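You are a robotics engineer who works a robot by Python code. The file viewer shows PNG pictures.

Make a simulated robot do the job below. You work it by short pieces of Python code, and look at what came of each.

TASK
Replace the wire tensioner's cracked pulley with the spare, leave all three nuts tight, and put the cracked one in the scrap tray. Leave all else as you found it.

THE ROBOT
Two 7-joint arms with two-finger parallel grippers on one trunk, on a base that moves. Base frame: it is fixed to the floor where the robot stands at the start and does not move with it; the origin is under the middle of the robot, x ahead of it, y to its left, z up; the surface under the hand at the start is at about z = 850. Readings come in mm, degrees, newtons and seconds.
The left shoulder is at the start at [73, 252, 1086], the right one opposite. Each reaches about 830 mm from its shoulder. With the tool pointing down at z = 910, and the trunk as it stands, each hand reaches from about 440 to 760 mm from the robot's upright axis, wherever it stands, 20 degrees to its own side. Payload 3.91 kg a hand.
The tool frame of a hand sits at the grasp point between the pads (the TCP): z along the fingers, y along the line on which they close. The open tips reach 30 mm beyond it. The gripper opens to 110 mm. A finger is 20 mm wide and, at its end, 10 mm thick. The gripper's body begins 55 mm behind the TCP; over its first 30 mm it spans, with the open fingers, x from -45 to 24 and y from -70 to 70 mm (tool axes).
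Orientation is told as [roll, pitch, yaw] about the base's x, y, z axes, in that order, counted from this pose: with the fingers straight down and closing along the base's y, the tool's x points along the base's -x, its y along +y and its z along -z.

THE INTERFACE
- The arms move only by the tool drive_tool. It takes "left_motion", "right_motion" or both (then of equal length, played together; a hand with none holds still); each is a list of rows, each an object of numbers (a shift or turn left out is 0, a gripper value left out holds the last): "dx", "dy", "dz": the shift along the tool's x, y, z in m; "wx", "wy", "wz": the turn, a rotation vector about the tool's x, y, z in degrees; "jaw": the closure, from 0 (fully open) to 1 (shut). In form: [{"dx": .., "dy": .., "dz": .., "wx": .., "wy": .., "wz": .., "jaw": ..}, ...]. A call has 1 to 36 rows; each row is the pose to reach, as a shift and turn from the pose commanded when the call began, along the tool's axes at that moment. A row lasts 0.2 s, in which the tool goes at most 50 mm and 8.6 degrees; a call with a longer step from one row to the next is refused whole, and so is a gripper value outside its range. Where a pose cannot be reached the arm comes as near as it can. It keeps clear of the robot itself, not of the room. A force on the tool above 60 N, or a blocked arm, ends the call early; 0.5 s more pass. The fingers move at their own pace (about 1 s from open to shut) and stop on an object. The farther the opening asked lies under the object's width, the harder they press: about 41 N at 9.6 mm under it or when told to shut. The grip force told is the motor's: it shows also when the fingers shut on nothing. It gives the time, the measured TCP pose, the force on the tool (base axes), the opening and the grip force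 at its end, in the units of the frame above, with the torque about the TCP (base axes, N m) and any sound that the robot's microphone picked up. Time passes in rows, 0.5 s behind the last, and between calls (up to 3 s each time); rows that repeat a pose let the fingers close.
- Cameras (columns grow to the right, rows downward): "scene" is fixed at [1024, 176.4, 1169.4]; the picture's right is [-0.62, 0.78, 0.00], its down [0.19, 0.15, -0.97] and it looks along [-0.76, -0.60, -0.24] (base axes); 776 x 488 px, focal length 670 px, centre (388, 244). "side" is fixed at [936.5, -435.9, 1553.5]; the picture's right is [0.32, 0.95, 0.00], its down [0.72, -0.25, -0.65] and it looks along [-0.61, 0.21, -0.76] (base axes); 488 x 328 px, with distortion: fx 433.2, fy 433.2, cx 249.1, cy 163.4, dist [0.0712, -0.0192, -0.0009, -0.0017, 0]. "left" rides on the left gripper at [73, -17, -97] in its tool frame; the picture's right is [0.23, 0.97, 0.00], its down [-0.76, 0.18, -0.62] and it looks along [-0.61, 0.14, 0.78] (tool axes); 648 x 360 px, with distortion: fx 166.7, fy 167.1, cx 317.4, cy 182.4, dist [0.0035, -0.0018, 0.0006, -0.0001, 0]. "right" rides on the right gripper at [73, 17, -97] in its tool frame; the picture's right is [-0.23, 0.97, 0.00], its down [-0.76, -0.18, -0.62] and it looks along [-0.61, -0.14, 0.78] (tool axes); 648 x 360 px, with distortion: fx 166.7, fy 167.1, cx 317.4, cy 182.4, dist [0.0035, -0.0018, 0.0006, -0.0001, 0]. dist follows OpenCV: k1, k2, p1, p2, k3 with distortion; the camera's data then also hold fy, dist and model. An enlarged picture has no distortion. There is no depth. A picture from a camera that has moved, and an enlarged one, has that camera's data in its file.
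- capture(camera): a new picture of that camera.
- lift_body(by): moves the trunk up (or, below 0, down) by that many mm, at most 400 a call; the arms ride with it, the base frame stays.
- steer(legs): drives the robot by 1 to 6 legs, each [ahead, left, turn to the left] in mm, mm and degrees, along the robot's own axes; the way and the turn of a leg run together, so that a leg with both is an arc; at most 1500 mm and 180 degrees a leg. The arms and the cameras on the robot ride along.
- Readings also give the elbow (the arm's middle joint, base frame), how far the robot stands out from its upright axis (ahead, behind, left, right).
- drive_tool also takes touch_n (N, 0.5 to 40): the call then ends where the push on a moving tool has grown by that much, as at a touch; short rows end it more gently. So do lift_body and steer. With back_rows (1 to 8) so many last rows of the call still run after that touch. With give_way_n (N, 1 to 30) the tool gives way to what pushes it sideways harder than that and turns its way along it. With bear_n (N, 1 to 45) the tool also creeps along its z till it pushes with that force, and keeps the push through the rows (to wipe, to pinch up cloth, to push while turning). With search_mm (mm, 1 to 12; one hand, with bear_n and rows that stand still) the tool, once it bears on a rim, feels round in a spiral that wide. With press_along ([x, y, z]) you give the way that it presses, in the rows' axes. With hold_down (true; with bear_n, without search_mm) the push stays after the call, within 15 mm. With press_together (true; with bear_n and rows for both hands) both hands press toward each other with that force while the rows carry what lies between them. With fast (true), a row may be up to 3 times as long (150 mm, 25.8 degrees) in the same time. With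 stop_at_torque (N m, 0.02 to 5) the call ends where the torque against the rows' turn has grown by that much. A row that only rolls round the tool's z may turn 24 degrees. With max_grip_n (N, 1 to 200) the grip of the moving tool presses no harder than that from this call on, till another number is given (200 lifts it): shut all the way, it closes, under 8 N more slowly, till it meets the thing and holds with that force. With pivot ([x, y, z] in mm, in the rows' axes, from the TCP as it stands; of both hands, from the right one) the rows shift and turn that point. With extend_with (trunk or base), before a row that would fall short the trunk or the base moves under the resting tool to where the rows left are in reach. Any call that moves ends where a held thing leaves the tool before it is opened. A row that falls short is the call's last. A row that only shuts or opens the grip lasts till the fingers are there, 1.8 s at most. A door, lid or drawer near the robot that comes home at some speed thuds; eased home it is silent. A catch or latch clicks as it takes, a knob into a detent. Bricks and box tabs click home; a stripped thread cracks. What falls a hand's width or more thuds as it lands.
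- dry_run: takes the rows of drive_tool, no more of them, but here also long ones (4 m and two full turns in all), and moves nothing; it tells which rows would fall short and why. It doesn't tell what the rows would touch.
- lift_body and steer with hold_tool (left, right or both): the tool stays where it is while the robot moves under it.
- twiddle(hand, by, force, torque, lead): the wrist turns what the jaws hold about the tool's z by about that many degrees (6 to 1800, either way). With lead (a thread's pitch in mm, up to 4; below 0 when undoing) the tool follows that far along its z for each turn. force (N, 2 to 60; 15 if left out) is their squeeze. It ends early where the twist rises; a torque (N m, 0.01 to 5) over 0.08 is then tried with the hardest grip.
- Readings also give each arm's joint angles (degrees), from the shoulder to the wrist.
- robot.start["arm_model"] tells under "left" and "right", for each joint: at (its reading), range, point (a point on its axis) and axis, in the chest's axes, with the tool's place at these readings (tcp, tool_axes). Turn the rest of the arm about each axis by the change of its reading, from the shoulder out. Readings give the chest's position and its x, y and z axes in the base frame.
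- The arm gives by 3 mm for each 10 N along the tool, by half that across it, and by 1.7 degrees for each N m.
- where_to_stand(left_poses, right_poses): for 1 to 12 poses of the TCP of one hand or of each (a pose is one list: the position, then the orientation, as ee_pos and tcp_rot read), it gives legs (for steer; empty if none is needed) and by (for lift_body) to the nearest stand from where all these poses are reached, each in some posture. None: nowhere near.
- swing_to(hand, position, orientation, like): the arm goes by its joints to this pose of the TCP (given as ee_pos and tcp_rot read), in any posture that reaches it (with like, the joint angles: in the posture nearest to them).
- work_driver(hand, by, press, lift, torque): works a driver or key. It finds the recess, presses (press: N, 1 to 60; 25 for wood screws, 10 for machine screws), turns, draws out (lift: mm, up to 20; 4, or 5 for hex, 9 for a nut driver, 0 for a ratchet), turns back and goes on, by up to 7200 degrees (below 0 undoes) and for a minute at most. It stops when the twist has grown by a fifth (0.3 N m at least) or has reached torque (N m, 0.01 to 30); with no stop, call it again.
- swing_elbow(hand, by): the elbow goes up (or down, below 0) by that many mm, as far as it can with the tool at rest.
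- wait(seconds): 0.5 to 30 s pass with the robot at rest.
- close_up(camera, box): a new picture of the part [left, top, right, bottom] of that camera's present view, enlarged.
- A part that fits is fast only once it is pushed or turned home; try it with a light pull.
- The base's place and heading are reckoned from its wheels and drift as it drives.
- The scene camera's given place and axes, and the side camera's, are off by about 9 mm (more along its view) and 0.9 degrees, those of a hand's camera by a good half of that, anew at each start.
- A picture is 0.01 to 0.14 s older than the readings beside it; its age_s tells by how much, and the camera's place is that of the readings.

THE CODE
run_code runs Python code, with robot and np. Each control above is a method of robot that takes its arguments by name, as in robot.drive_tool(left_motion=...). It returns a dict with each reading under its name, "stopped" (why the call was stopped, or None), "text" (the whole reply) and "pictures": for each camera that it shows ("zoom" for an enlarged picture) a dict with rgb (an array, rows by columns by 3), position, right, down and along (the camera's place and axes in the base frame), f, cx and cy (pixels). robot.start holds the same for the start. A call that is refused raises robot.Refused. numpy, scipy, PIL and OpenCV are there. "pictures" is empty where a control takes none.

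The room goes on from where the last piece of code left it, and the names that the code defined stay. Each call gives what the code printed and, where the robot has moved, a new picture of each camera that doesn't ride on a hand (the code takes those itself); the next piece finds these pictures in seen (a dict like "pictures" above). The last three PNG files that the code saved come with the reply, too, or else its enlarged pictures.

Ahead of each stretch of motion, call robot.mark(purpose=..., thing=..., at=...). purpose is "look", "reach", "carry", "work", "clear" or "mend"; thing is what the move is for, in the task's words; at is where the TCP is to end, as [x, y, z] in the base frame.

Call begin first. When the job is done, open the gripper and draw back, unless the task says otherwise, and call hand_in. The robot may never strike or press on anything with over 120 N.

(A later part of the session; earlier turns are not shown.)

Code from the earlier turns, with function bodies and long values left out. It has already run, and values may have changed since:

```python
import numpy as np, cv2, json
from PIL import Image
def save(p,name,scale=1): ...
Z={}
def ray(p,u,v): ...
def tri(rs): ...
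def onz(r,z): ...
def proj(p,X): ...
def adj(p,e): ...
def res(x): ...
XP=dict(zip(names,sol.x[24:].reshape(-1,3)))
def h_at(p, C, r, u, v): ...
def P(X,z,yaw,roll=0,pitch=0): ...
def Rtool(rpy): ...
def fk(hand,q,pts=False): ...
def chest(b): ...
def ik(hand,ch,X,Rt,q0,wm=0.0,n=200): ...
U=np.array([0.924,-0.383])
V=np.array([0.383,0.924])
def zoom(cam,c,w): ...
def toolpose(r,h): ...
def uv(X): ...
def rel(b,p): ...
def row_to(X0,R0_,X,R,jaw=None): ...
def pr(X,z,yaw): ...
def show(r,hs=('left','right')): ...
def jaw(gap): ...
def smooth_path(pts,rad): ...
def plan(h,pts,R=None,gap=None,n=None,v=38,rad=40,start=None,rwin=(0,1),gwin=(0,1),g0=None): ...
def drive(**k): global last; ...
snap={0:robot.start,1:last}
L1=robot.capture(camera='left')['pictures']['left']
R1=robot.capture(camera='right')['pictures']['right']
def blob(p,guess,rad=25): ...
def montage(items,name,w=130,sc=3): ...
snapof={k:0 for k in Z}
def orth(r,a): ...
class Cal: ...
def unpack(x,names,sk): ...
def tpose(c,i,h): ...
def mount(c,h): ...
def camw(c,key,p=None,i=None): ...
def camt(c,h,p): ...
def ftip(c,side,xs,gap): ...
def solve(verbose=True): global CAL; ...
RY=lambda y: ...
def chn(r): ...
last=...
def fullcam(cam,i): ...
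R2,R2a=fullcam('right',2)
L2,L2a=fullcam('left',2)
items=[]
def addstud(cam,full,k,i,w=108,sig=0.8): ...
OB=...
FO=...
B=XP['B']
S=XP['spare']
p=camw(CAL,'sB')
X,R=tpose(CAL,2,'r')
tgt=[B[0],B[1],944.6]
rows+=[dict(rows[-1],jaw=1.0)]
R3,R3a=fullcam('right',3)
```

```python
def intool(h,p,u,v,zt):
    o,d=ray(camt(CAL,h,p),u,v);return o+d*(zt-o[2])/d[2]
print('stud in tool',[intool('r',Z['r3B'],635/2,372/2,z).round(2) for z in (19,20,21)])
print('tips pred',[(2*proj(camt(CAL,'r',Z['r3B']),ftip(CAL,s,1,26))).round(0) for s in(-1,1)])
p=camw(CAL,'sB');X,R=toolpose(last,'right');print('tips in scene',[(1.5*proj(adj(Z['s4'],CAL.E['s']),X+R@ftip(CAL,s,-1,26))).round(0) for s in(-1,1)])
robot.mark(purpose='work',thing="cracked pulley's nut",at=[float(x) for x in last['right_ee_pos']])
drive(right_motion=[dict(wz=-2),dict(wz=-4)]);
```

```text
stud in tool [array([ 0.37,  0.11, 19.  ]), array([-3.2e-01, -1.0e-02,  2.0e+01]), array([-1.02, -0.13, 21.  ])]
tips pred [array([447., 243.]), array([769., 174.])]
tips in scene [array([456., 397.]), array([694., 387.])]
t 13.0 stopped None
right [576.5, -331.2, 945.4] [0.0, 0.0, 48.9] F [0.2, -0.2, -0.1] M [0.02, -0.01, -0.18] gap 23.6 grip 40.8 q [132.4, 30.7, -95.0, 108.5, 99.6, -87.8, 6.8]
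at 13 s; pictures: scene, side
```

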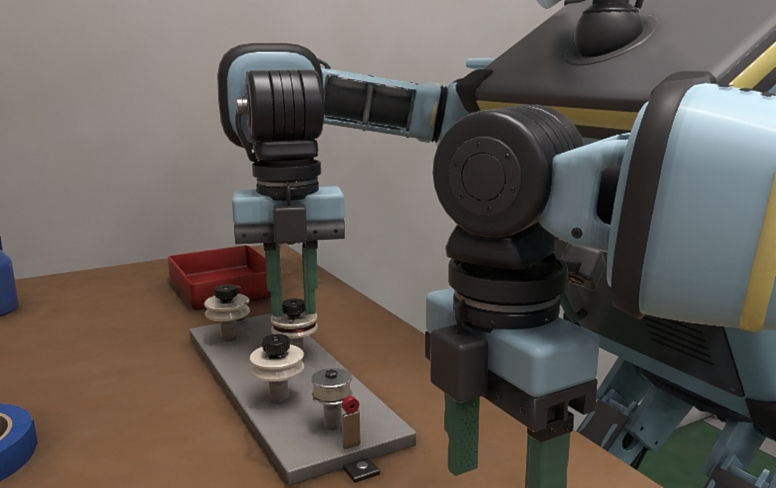

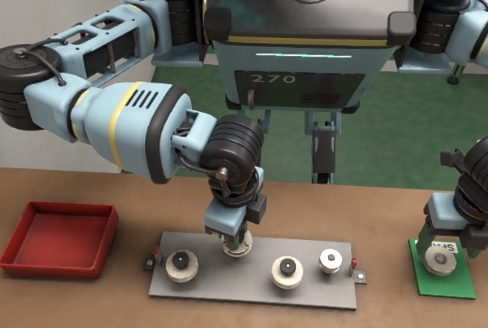

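```python
z4=zoom('right',proj(R3a,B),130)
def enh(p,box,g=0.6,sc=4):
    im=np.asarray(p['rgb']).astype(float)[box[1]:box[3],box[0]:box[2]]
    im=(255*(im/255)**g).clip(0,255).astype(np.uint8);return cv2.resize(im,None,fx=sc,fy=sc,interpolation=cv2.INTER_CUBIC)
Image.fromarray(np.vstack([enh(Z['r3B'],[180,60,450,150]),enh(z4,[180,60,450,150])])).save('a.png')
z5=zoom('scene',(293,312),128)
Image.fromarray(np.vstack([enh(Z['s4'],[300,190,490,290],sc=5),enh(z5,[300,190,490,290],sc=5)])).save('b.png')
```

```text
at 13 s; pictures: a.png, b.png
```

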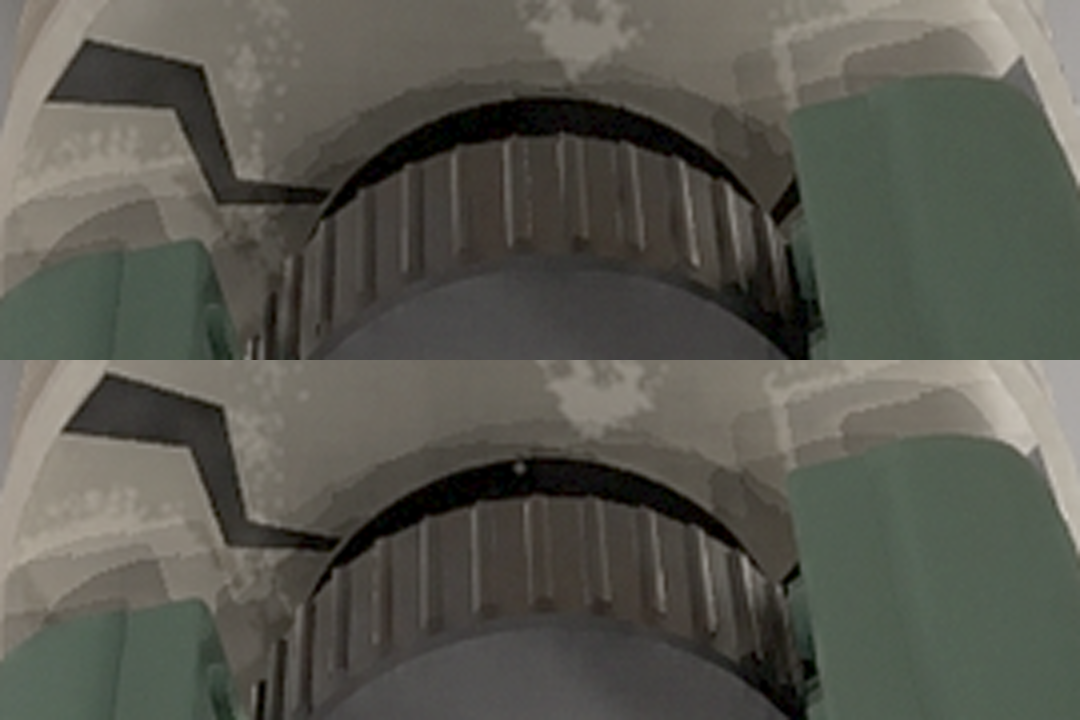

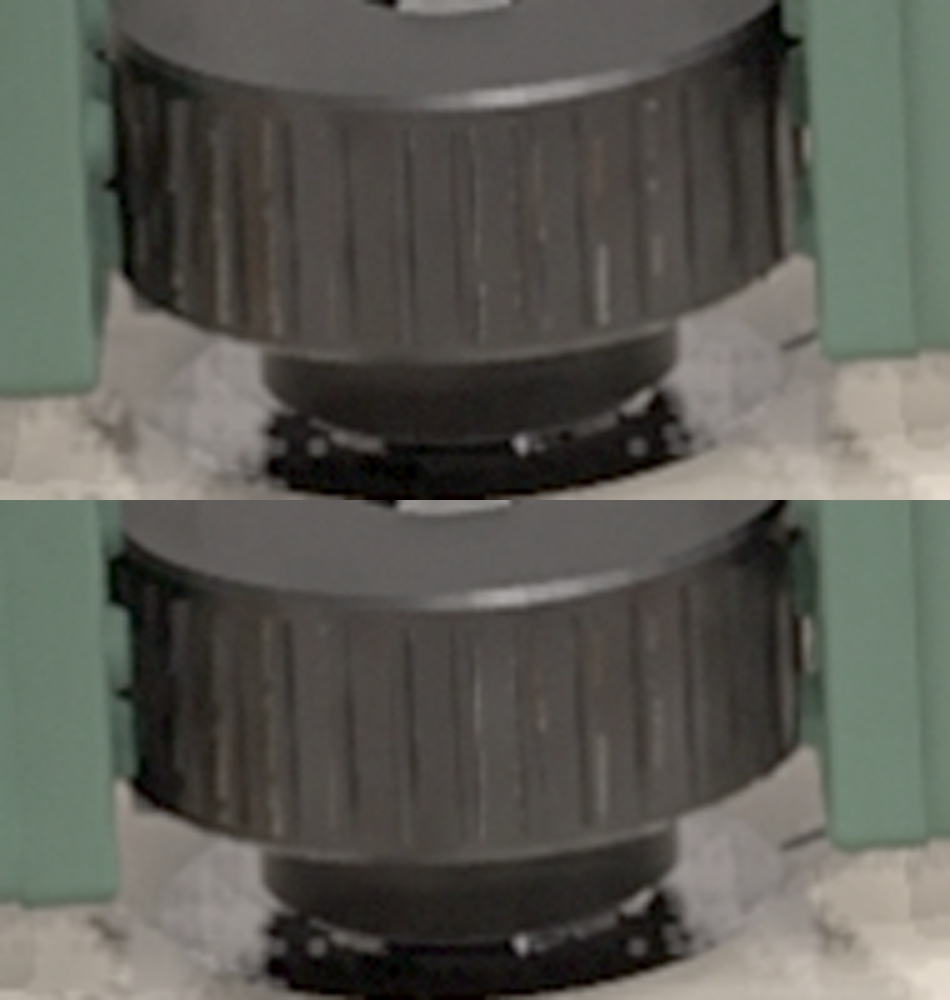

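```python
drive(right_motion=[dict(wz=-4),dict(wz=-8)]);
z6=zoom('scene',(293,312),128);z7=zoom('right',proj(R3a,B),130)
Image.fromarray(np.vstack([enh(z5,[300,190,490,290],sc=5),enh(z6,[300,190,490,290],sc=5)])).save('b.png')
Image.fromarray(np.vstack([enh(z4,[180,60,450,150]),enh(z7,[180,60,450,150])])).save('a.png')
```

```text
t 13.8 stopped None
right [576.5, -331.2, 945.5] [0.0, -0.1, 56.8] F [-0.6, 1.1, -0.1] M [0.01, 0.01, -0.23] gap 23.1 grip 40.6 q [131.8, 30.7, -94.2, 108.5, 99.3, -88.3, -1.0]
at 14 s; pictures: scene, side, b.png, a.png
```

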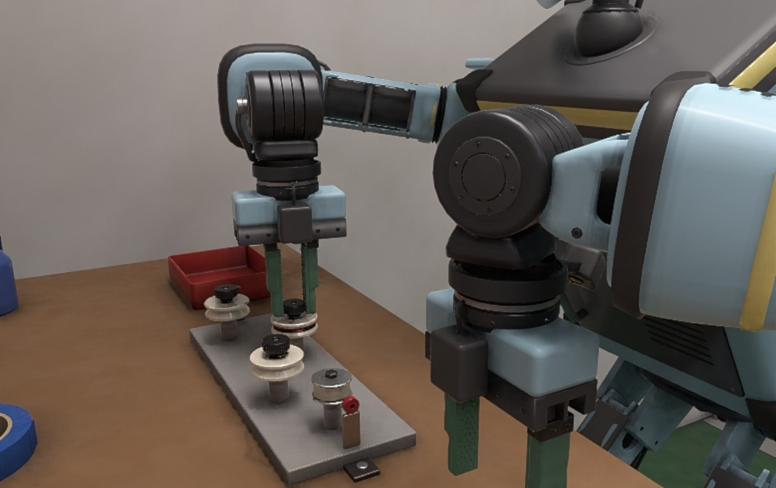

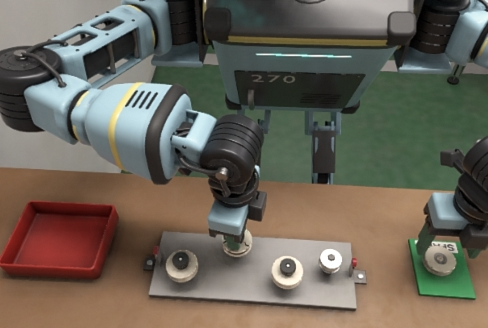

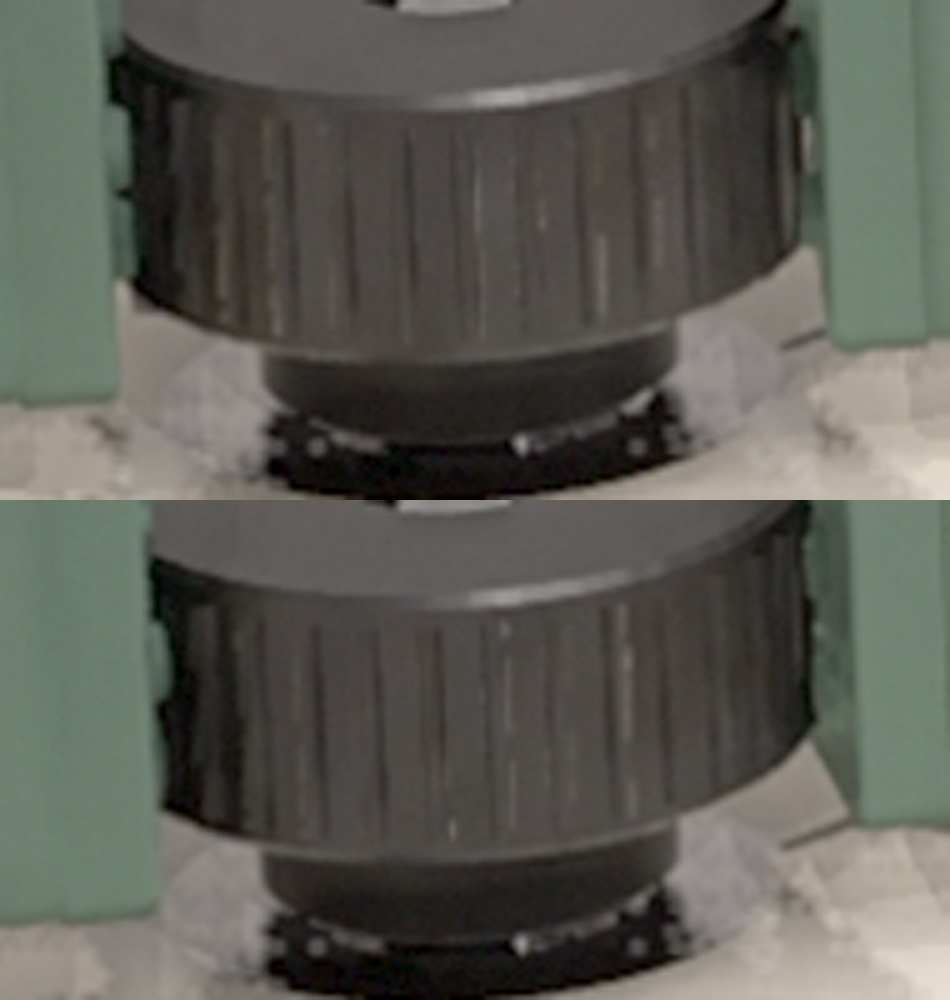

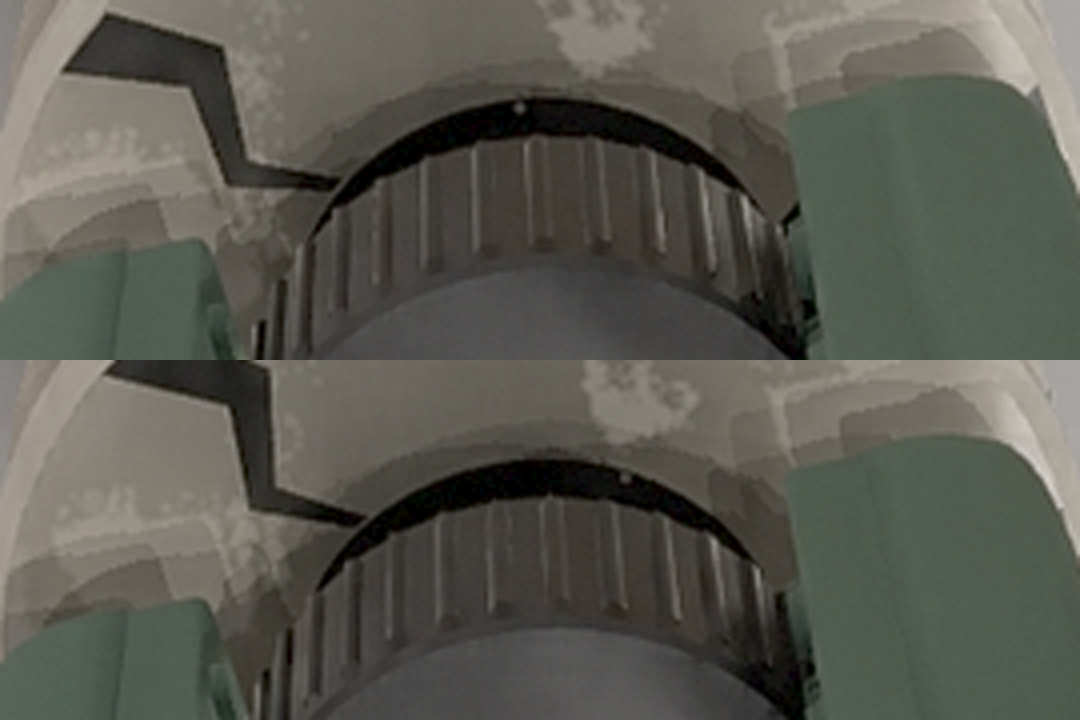

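```python
robot.mark(purpose='work',thing="cracked pulley's nut",at=[576,-331,947.5])
last=robot.twiddle(hand='right',by=-720,force=20,torque=0.5,lead=-1.0);print(last['text'])
z8=zoom('scene',(293,312),128);save(z8,'a.png',1.5)
z9=zoom('right',proj(R3a,B),130);save(z9,'b.png',2)
```

```text
t: 69.7
left_ee_pos: [697.1, -7.3, 926.2]
left_tcp_rot: [0.2, -0.1, -22.0]
left_contact_force: [0.3, -0.2, 0.3]
left_mean force: [-0.06, 0.25, -0.04]
left_moment: [0.02, 0.0, 0.02]
left_finger_gap: 70.0
left_grip_force: 0.0
left_joint angles: [121.7, 53.3, -84.8, 116.3, -87.2, 95.2, -117.3]
left_elbow: [637.5, 292.2, 1085.2]
right_ee_pos: [575.4, -329.7, 946.9]
right_tcp_rot: [-0.1, -0.5, 57.0]
right_contact_force: [0.0, 0.1, 0.1]
right_mean force: [0.0, 0.14, 0.04]
right_moment: [0.04, 0.01, -0.04]
right_finger_gap: 37.4
right_grip_force: 0.0
right_joint angles: [107.3, 26.6, -63.7, 108.7, 84.0, -112.1, -0.4]
right_elbow: [394.8, -553.2, 1024.2]
trunk travel left (down, up): [-346.0, 169.0]
robot x, y, heading: [176.6, -63.6, -21.6]
stands out: [526.0, 307.0, 568.0, 448.0]
chest position: [232.0, -84.2, 1091.8]
chest axes: [[0.7977, -0.3144, -0.5147], [0.3666, 0.9304, 0.0], [0.4788, -0.1887, 0.8574]]
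fingers rolled: -720.0
strokes: 6
at 70 s; pictures: scene, side, a.png, b.png
```

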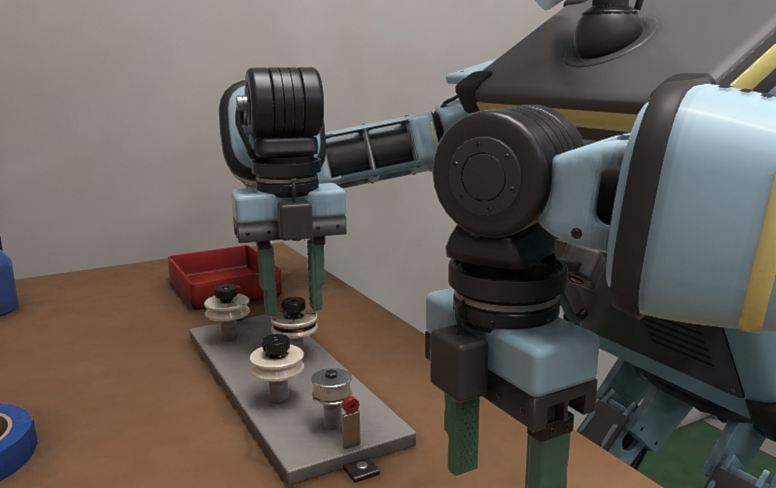

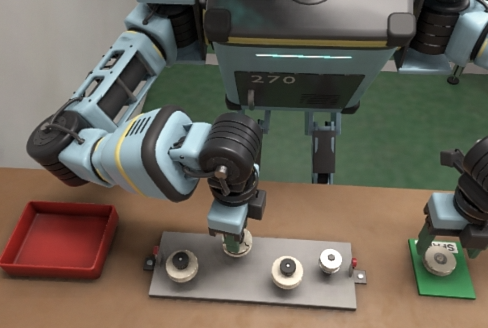

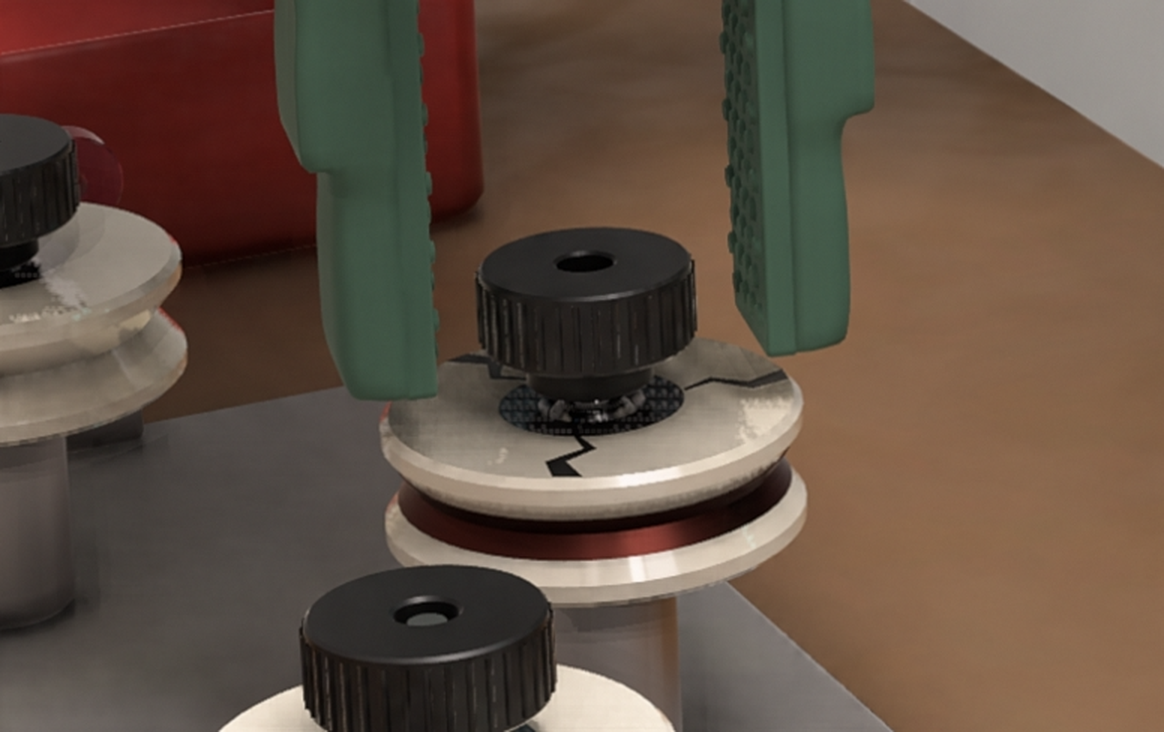

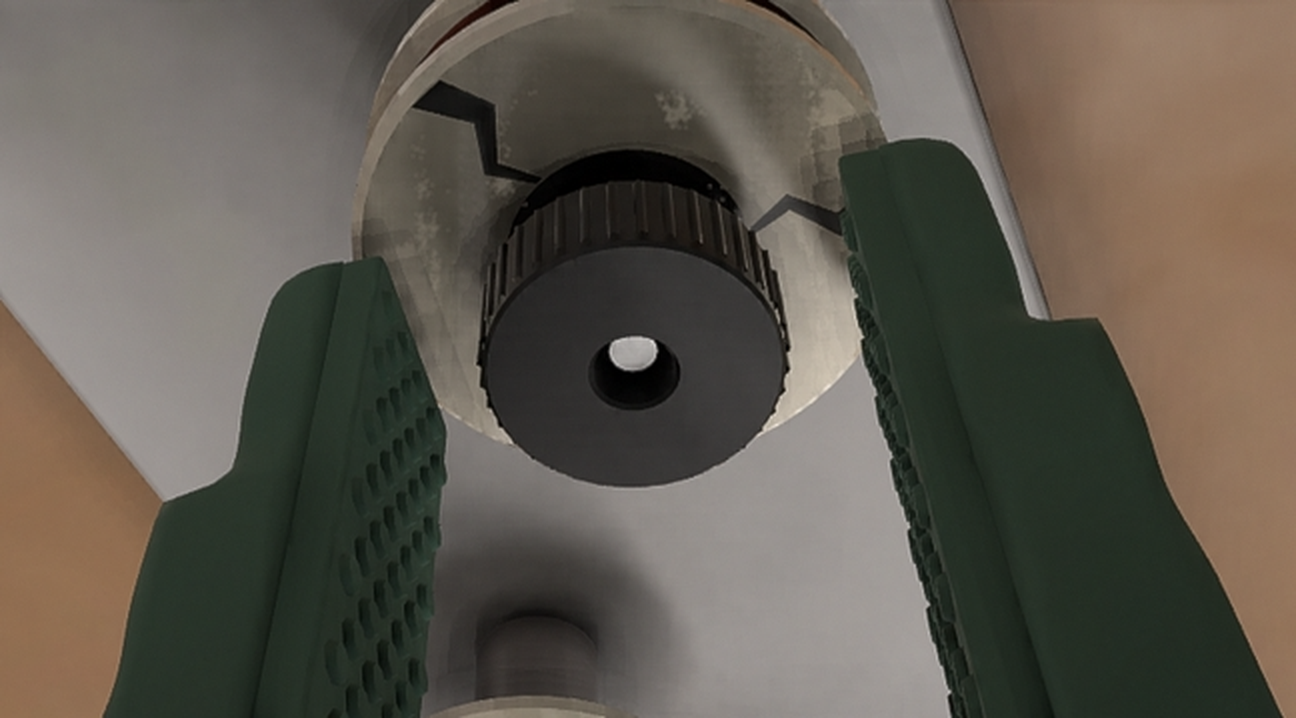

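```python
robot.mark(purpose='work',thing="cracked pulley's nut",at=[575.5,-330,952])
last=robot.twiddle(hand='right',by=-1800,force=15,lead=-1.0);print(last['text'])
z8=zoom('scene',(293,312),128);save(z8,'a.png',1.5)
z9=zoom('right',proj(R3a,B),130);save(z9,'b.png',2)
```

```text
t: 127.1
left_ee_pos: [697.1, -7.3, 926.3]
left_tcp_rot: [0.2, -0.1, -22.0]
left_contact_force: [0.9, 0.1, -0.3]
left_moment: [0.02, 0.0, 0.01]
left_finger_gap: 70.0
left_grip_force: 0.0
left_joint angles: [121.9, 53.3, -84.6, 116.3, -87.0, 95.3, -117.3]
left_elbow: [636.3, 293.2, 1085.6]
right_ee_pos: [576.1, -332.4, 954.2]
right_tcp_rot: [-0.2, 0.2, -152.6]
right_contact_force: [-0.4, 0.3, 0.8]
right_moment: [0.02, -0.01, 0.0]
right_finger_gap: 23.6
right_grip_force: 12.9
right_joint angles: [114.2, 28.5, -70.7, 108.1, 89.2, -106.8, -150.4]
right_elbow: [391.4, -564.5, 1054.6]
trunk travel left (down, up): [-344.0, 170.0]
robot x, y, heading: [176.6, -63.6, -21.6]
stands out: [554.0, 307.0, 568.0, 455.0]
chest position: [231.3, -83.5, 1091.6]
chest axes: [[0.7969, -0.314, -0.5161], [0.3666, 0.9304, 0.0], [0.4802, -0.1892, 0.8565]]
fingers rolled: -870.0
strokes: 6
stopped: it has come off its thread and is still held
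at 127 s; pictures: scene, side, a.png, b.png
```

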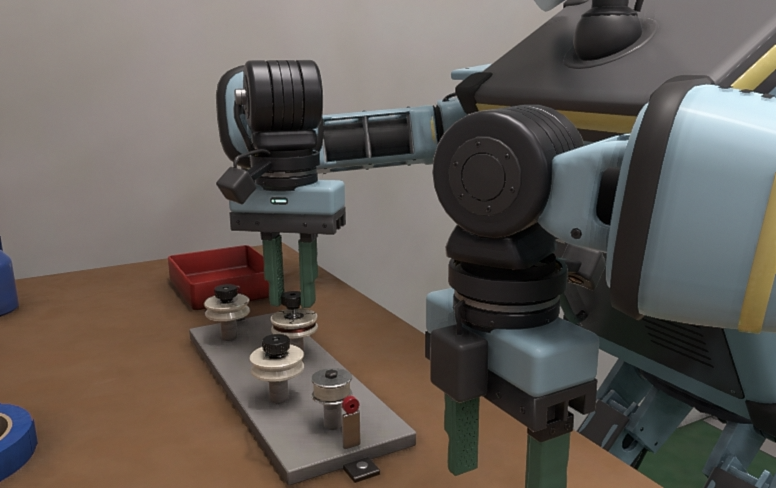

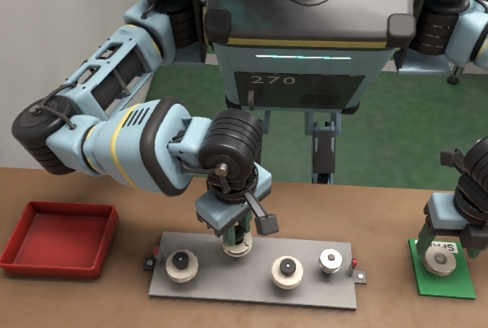

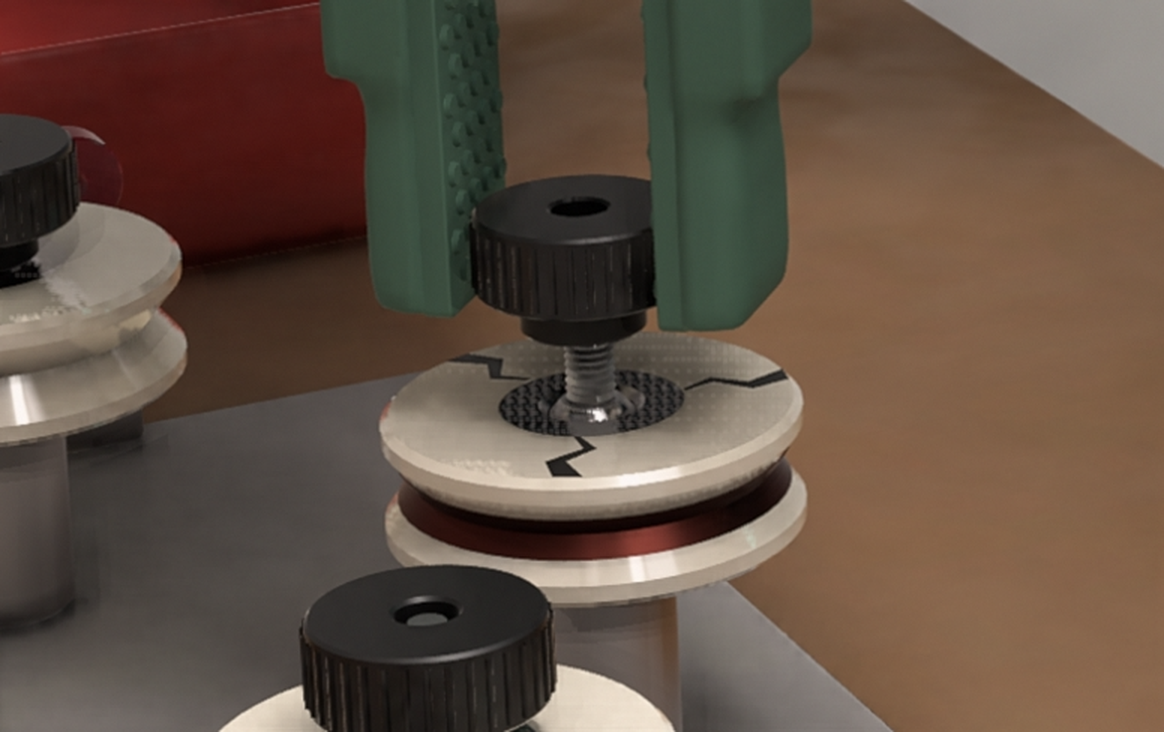

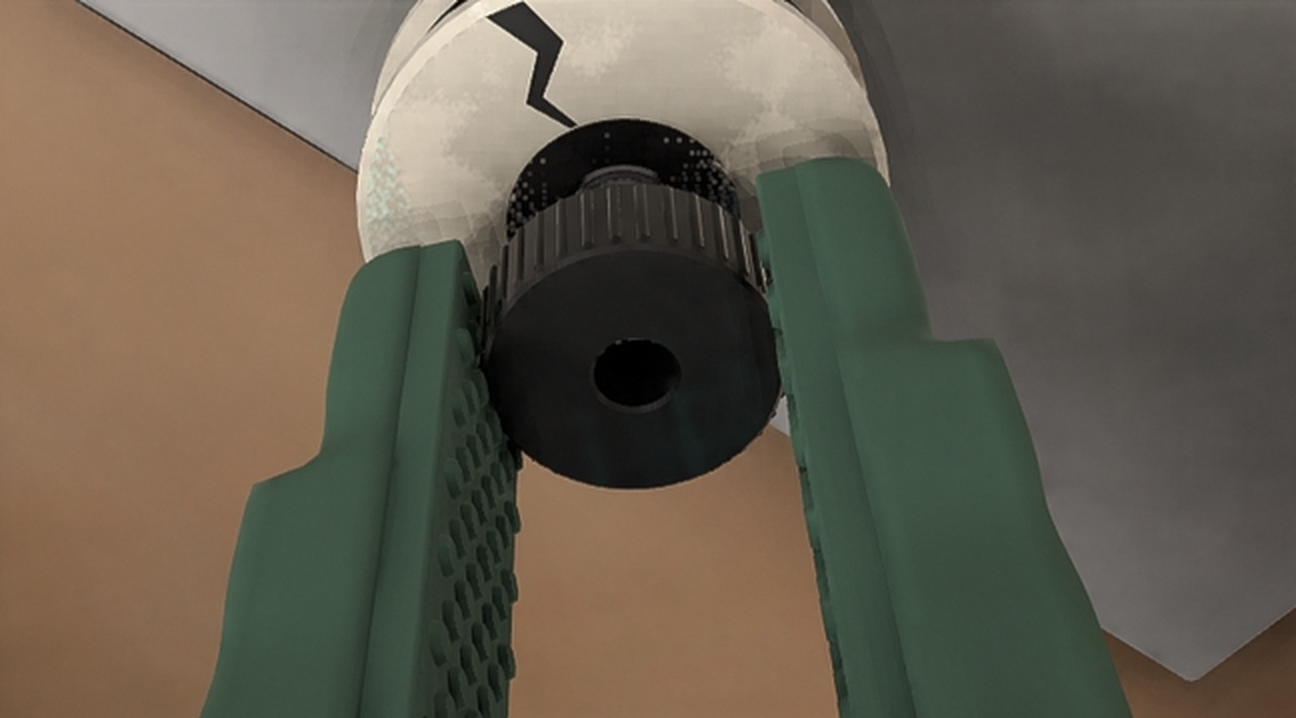

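```python
Bn=np.array(last['right_ee_pos']);NS=U*582+V*(-125);print(NS)
rows=plan('right',[[Bn[0],Bn[1],985],[NS[0],NS[1],985],[NS[0],NS[1],890]],RY(150),rad=[20,35],n=14,rwin=(0.08,0.85))
print(robot.dry_run(right_motion=rows)['text'])
robot.mark(purpose='carry',thing="cracked pulley's nut",at=[float(NS[0]),float(NS[1]),885])
drive(right_motion=rows)
if last['stopped'] is None:
    drive(right_motion=[dict(dz=0.001*k) for k in (2,3.5,4.5,5.5,6.5,7.5)],touch_n=2)
z9=zoom('right',proj(R3a,B),130);save(z9,'b.png',2)
```

```text
[ 489.893 -338.406]
every row is in reach
t 130.4 stopped None
right [489.3, -338.0, 889.4] [0.2, 0.2, 150.0] F [-0.3, -0.4, -1.2] M [-0.01, 0.01, 0.0] gap 23.1 grip 39.2 q [118.8, 40.6, -87.9, 128.4, 88.9, -91.8, -83.9]
t 132.3 stopped stopped in row 6 (right hand): the force on the tool changed by as much as was asked; the commanded pose now lies on the row's line, as far along as the tool got
right [489.5, -337.6, 883.2] [0.2, 0.2, 150.0] F [0.5, -0.3, -0.2] M [0.03, -0.02, -0.01] gap 23.1 grip 39.7 q [118.0, 40.5, -88.3, 128.2, 87.9, -91.4, -83.9]
at 132 s; pictures: scene, side, b.png
```

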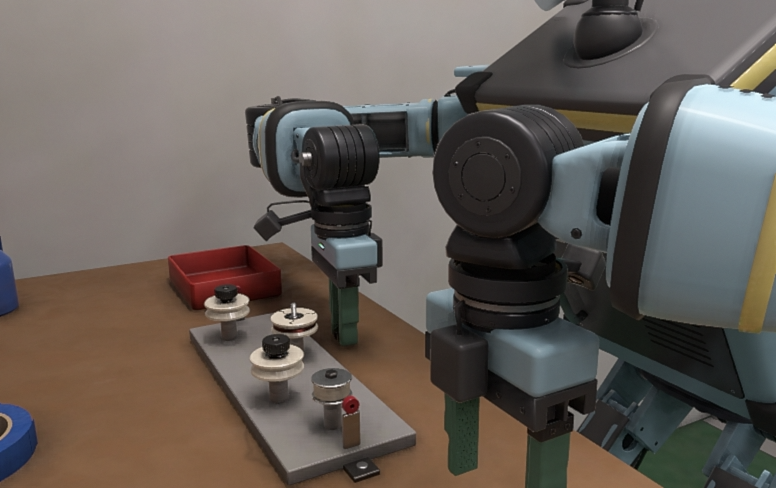

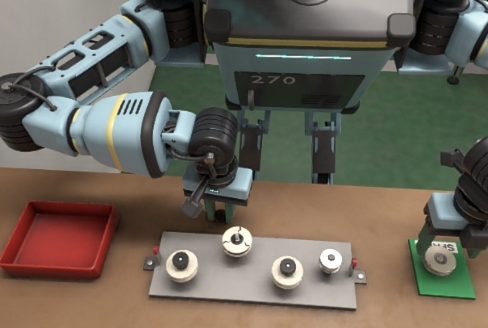

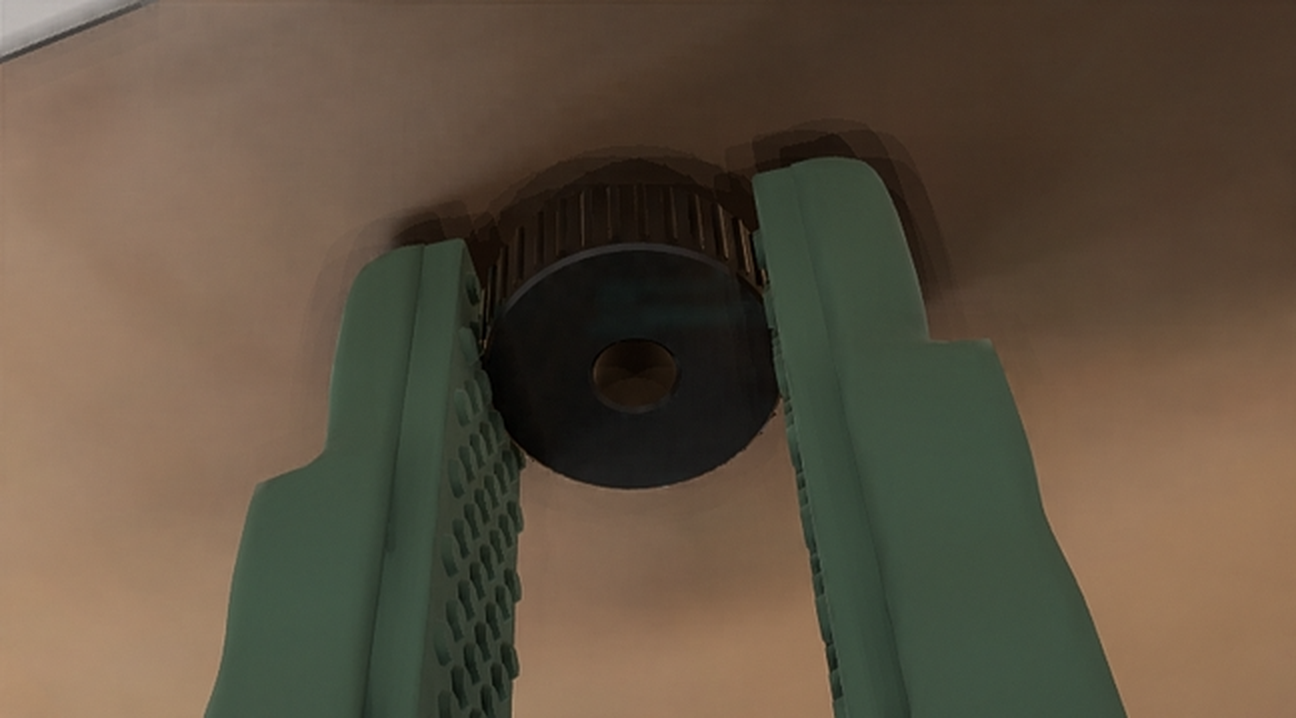

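```python
nutpose=toolpose(last,'right');nutpic=z9
robot.mark(purpose='clear',thing="cracked pulley's nut",at=[float(x) for x in nutpose[0]])
Xn=nutpose[0];Bc=np.array([575.6,-330.8])
n=15
rr=[dict(jaw=jaw(38))]+plan('right',[[Xn[0],Xn[1],985],[Bc[0],Bc[1],985],[Bc[0],Bc[1],925.2]],RY(110),gap=66,g0=38,rad=[40,25],n=n,rwin=(0.15,0.8),gwin=(0.15,0.6))
rr+=[dict(rr[-1],jaw=jaw(45))]
XL,RL=tpose(CAL,2,'l')
ld=plan('left',[[S[0],S[1],XL[2]-37.9]],RY(-22),gap=62,n=6,start=(XL,RL))
ll=[dict()]*(n+1-6)+ld+[dict(ld[-1],jaw=jaw(44))]
print(robot.dry_run(left_motion=ll,right_motion=rr)['text'])
robot.mark(purpose='reach',thing='cracked pulley and spare pulley',at=[float(Bc[0]),float(Bc[1]),925.2])
drive(left_motion=ll,right_motion=rr)
snap[4]=last
Z['r4']=zoom('right',proj(R3a,B),170);snapof['r4']=4;save(Z['r4'],'a.png',2)
L4,L4a=fullcam('left',4);Z['l4']=zoom('left',proj(L4a,S),170);snapof['l4']=4;save(Z['l4'],'b.png',2)
z8=zoom('scene',(310,320),128);save(z8,'c.png',1.5)
```

```text
every row is in reach
t 136.6 stopped None
left [699.3, -7.3, 888.3] [-0.2, 0.1, -21.8] F [0.0, -0.8, -0.4] M [0.0, -0.06, 0.01] gap 48.5 grip 18.0 q [116.9, 53.6, -86.8, 116.3, -91.7, 91.1, -117.7]
right [575.4, -330.0, 925.7] [0.4, -0.3, 110.0] F [0.4, -0.7, 1.4] M [0.0, -0.03, 0.01] gap 47.6 grip 9.1 q [122.4, 30.7, -86.8, 108.4, 93.1, -93.4, -53.6]
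at 137 s; pictures: scene, side, a.png, b.png, c.png
```

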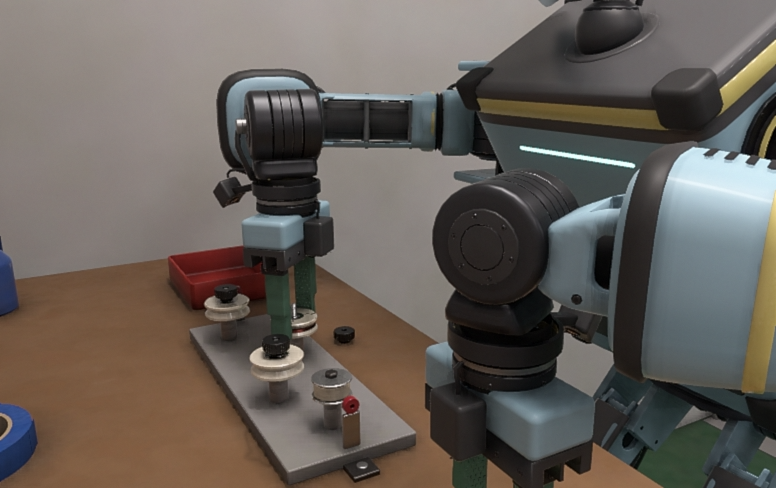

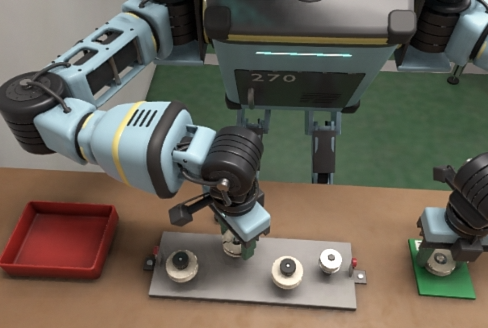

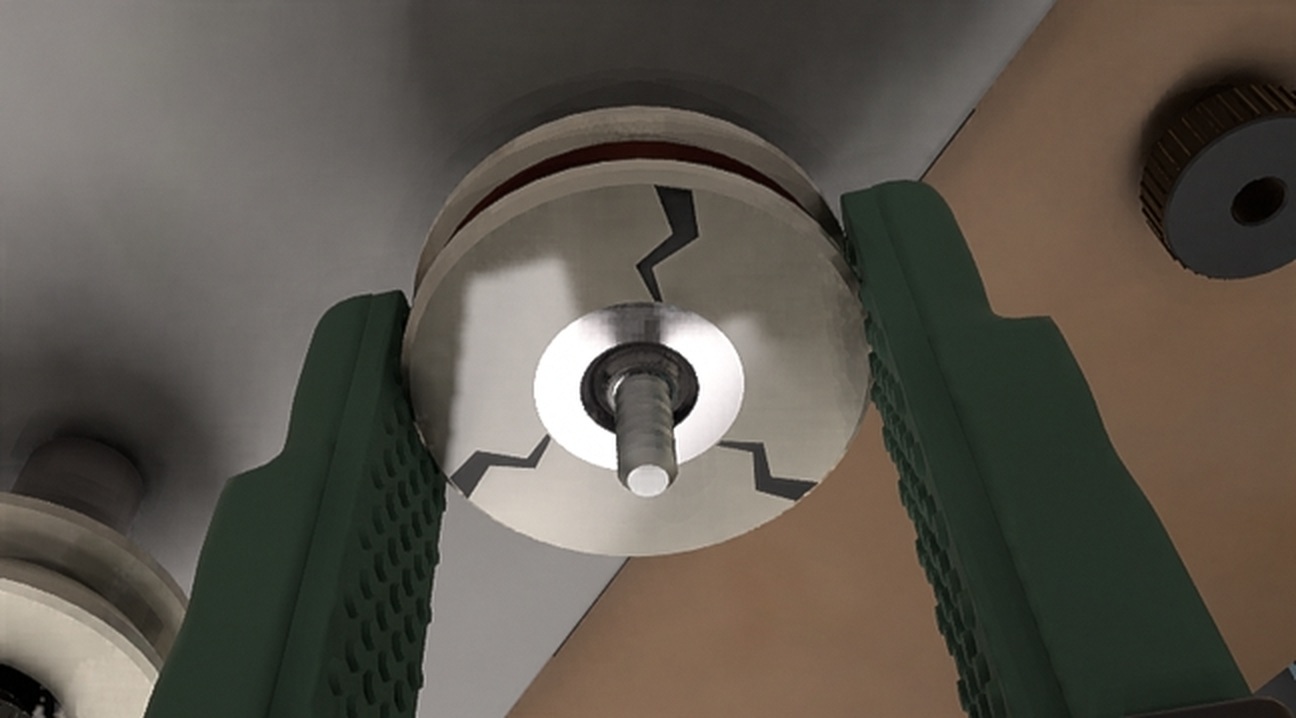

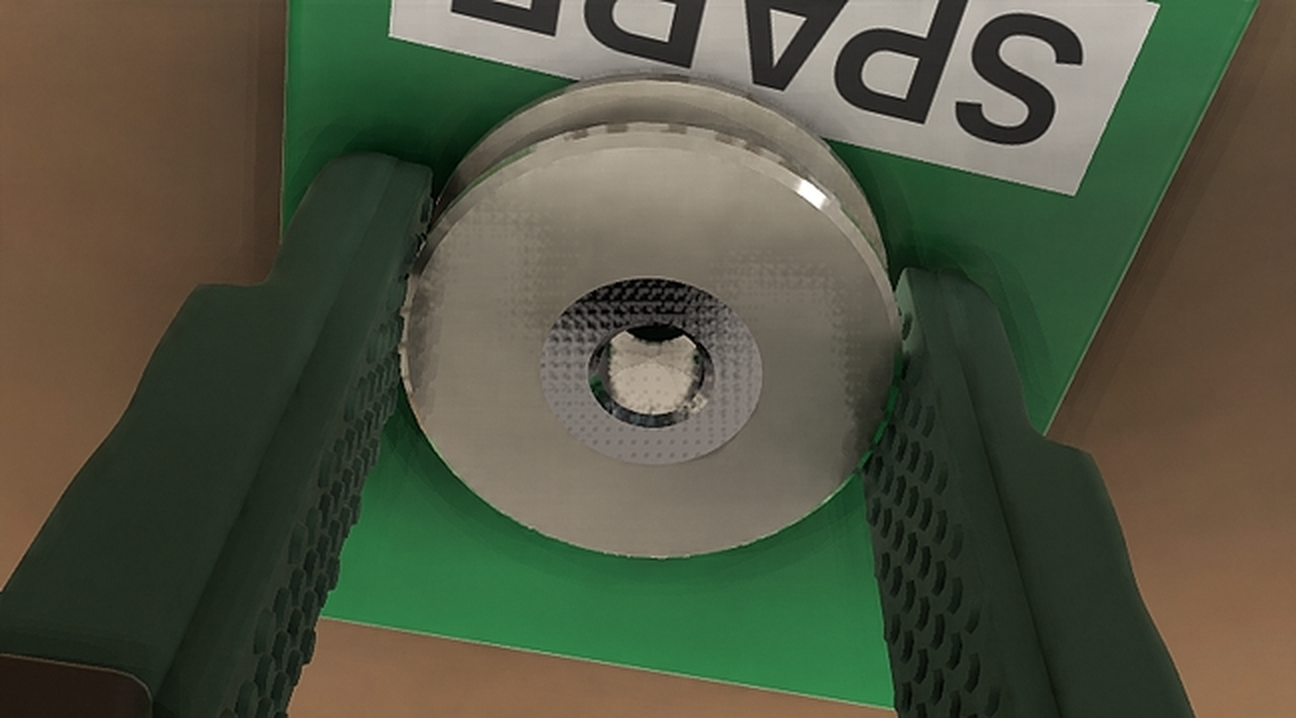

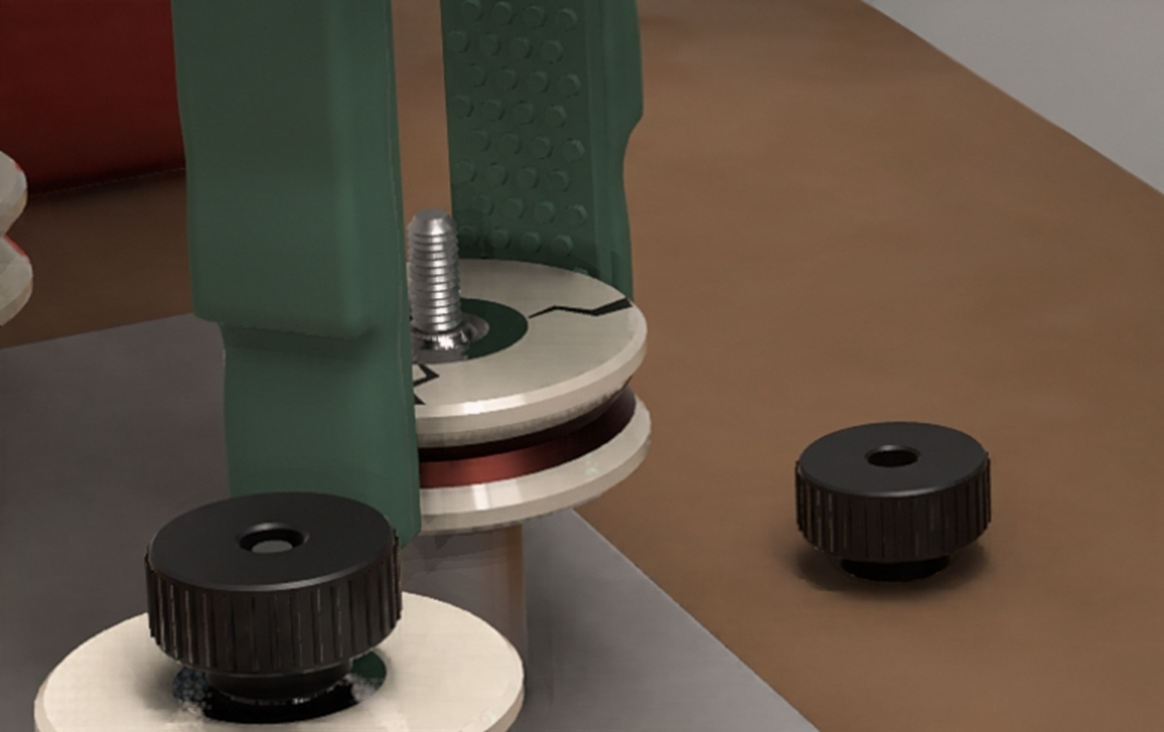

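```python
R1c=camw(CAL,'r',R1,1);L1c=camw(CAL,'l',L1,1)
cs=[]
for nm,a,b_ in [('NL',(742,232),(294,170)),('FL',(745,335),(311,311)),('FR',(623,355),(118,276)),('NR',(597,263),(2,109))]:
    X,e=tri([ray(R1c,a[0]/2,a[1]/2),ray(L1c,b_[0]/2,b_[1]/2)]);cs.append(X);print(nm,X.round(1),e)
T=np.mean(cs,0);print('tray',T)
OB+=[('B','r4',648/2,480/2,0.8),('lab3','l4',1075.5/2,196/2,0.8),('lab4','l4',388.5/2,36/2,0.8)]
FO+=[('l',-1,1,'l4',431/2,166/2),('l',1,1,'l4',904/2,268/2),('r',-1,1,'r4',402/2,290/2),('r',1,1,'r4',842/2,194/2)]
solve();B=XP['B'];A=XP['A'];C=XP['C']
X,R=tpose(CAL,4,'l');zt=(R.T@(XP['spare']-X))[2];print('spare top in tool',zt,intool('l',Z['l4'],651.5/2,374.5/2,zt))
```

```text
NL [ 432.5 -515.8  862.6] [1.9, 1.9]
FL [ 539.9 -566.1  889.5] [0.8, 0.8]
FR [ 480.6 -709.5  888.1] [1.3, 1.3]
NR [ 365.3 -659.6  888.8] [1.6, 1.6]
tray [ 454.5805282  -612.73002017  882.24796716]
rms 0.48 fg [-0.35  0.86 -0.06] b0 [ 0.08 -1.67  0.48]
s [ -7.37  -2.43 -12.66  -1.35  -0.72   0.3 ]
d [ 6.98 -1.9   7.5  -0.41 -0.31 -0.28]
r [-4.49 -5.84  1.    0.11  0.29  0.6 ]
l [ 5.96 -0.32  8.05 -0.12  0.58  0.15]
A [ 589.4 -428.1  925.2] [0.43 0.41 0.67]
B [ 575.5 -330.6  925.2] [0.38 0.38 0.66]
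C [ 653.8 -271.   925.2] [0.45 0.41 0.68]
spare [697.9  -7.4 873.4] [0.62 0.49 0.81]
lab1 [648.2 -19.8 857.7] [0.56 0.46 0.78]
pNR [ 491.5 -446.1  862.5] [0.56 0.58 0.73]
boltR [ 540.4 -480.2  857.1] [0.66 0.67 0.8 ]
{(0, 'l'): [-0.2, -0.0, 0.0, -0.1, 0.0, -0.0], (0, 'r'): [0.2, -0.0, 0.0, -0.0, -0.0, 0.0], (1, 'l'): [0.2, 0.2, 0.6, 0.1, -0.1, -0.0], (1, 'r'): [-0.3, 0.2, -0.1, 0.0, 0.0, 0.0], (2, 'l'): [0.9, -0.3, 0.0, -0.0, -0.0, 0.0], (2, 'r'): [-0.2, -0.1, -0.2, 0.0, 0.0, 0.0], (4, 'l'): [-1.0, 0.0, -0.2, 0.0, 0.0, -0.0], (4, 'r'): [0.3, -0.1, -0.1, 0.0, -0.0, 0.0]}
spare top in tool 14.633534606033574 [ 0.25906919 -0.10765194 14.63353461]
at 137 s; pictures: none, as the robot has not moved
```

```python
T=np.array([452.6,-612.8,853.]);n=19
Xr=np.array(last['right_ee_pos']);Xl=np.array(last['left_ee_pos'])
rr=plan('right',[[Xr[0],Xr[1],1005],[T[0],T[1],1005],[T[0],T[1],890]],RY(68),rad=[38,60],n=n,rwin=(0.12,0.8))
for r in rr:r['jaw']=jaw(41.5)
ll=plan('left',[[Xl[0],Xl[1],1010],[B[0],B[1],1010],[B[0],B[1],968]],RY(45),rad=[80,40],n=n,rwin=(0.1,0.9))
t_=robot.dry_run(left_motion=ll,right_motion=rr)['text'];print(t_)
assert t_.startswith('every row')
robot.mark(purpose='carry',thing='cracked pulley to the scrap tray, spare pulley to the stud',at=[float(T[0]),float(T[1]),884])
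drive(left_motion=ll,right_motion=rr)
snap[5]=last
L5,L5a=fullcam('left',5);save(L5,'a.png',2)
Z['s5']=zoom('scene',(293,305),128);snapof['s5']=5;save(Z['s5'],'b.png',1.5)
z9=zoom('right',proj(R3a,B),260);save(z9,'c.png',2)
```

```text
every row is in reach
t 140.7 stopped None
left [572.7, -330.5, 967.2] [-0.2, -0.3, 44.8] F [-0.3, 0.1, -2.0] M [0.0, 0.01, -0.02] gap 48.5 grip 18.4 q [129.1, -4.4, -88.5, 78.7, -82.1, 92.6, -30.3]
right [452.8, -614.3, 888.3] [-0.1, -0.2, 68.2] F [0.3, 0.5, -0.9] M [-0.01, 0.02, 0.02] gap 47.1 grip 23.0 q [114.0, 74.9, -84.1, 110.5, 88.3, -90.0, -54.2]
at 141 s; pictures: scene, side, a.png, b.png, c.png
```

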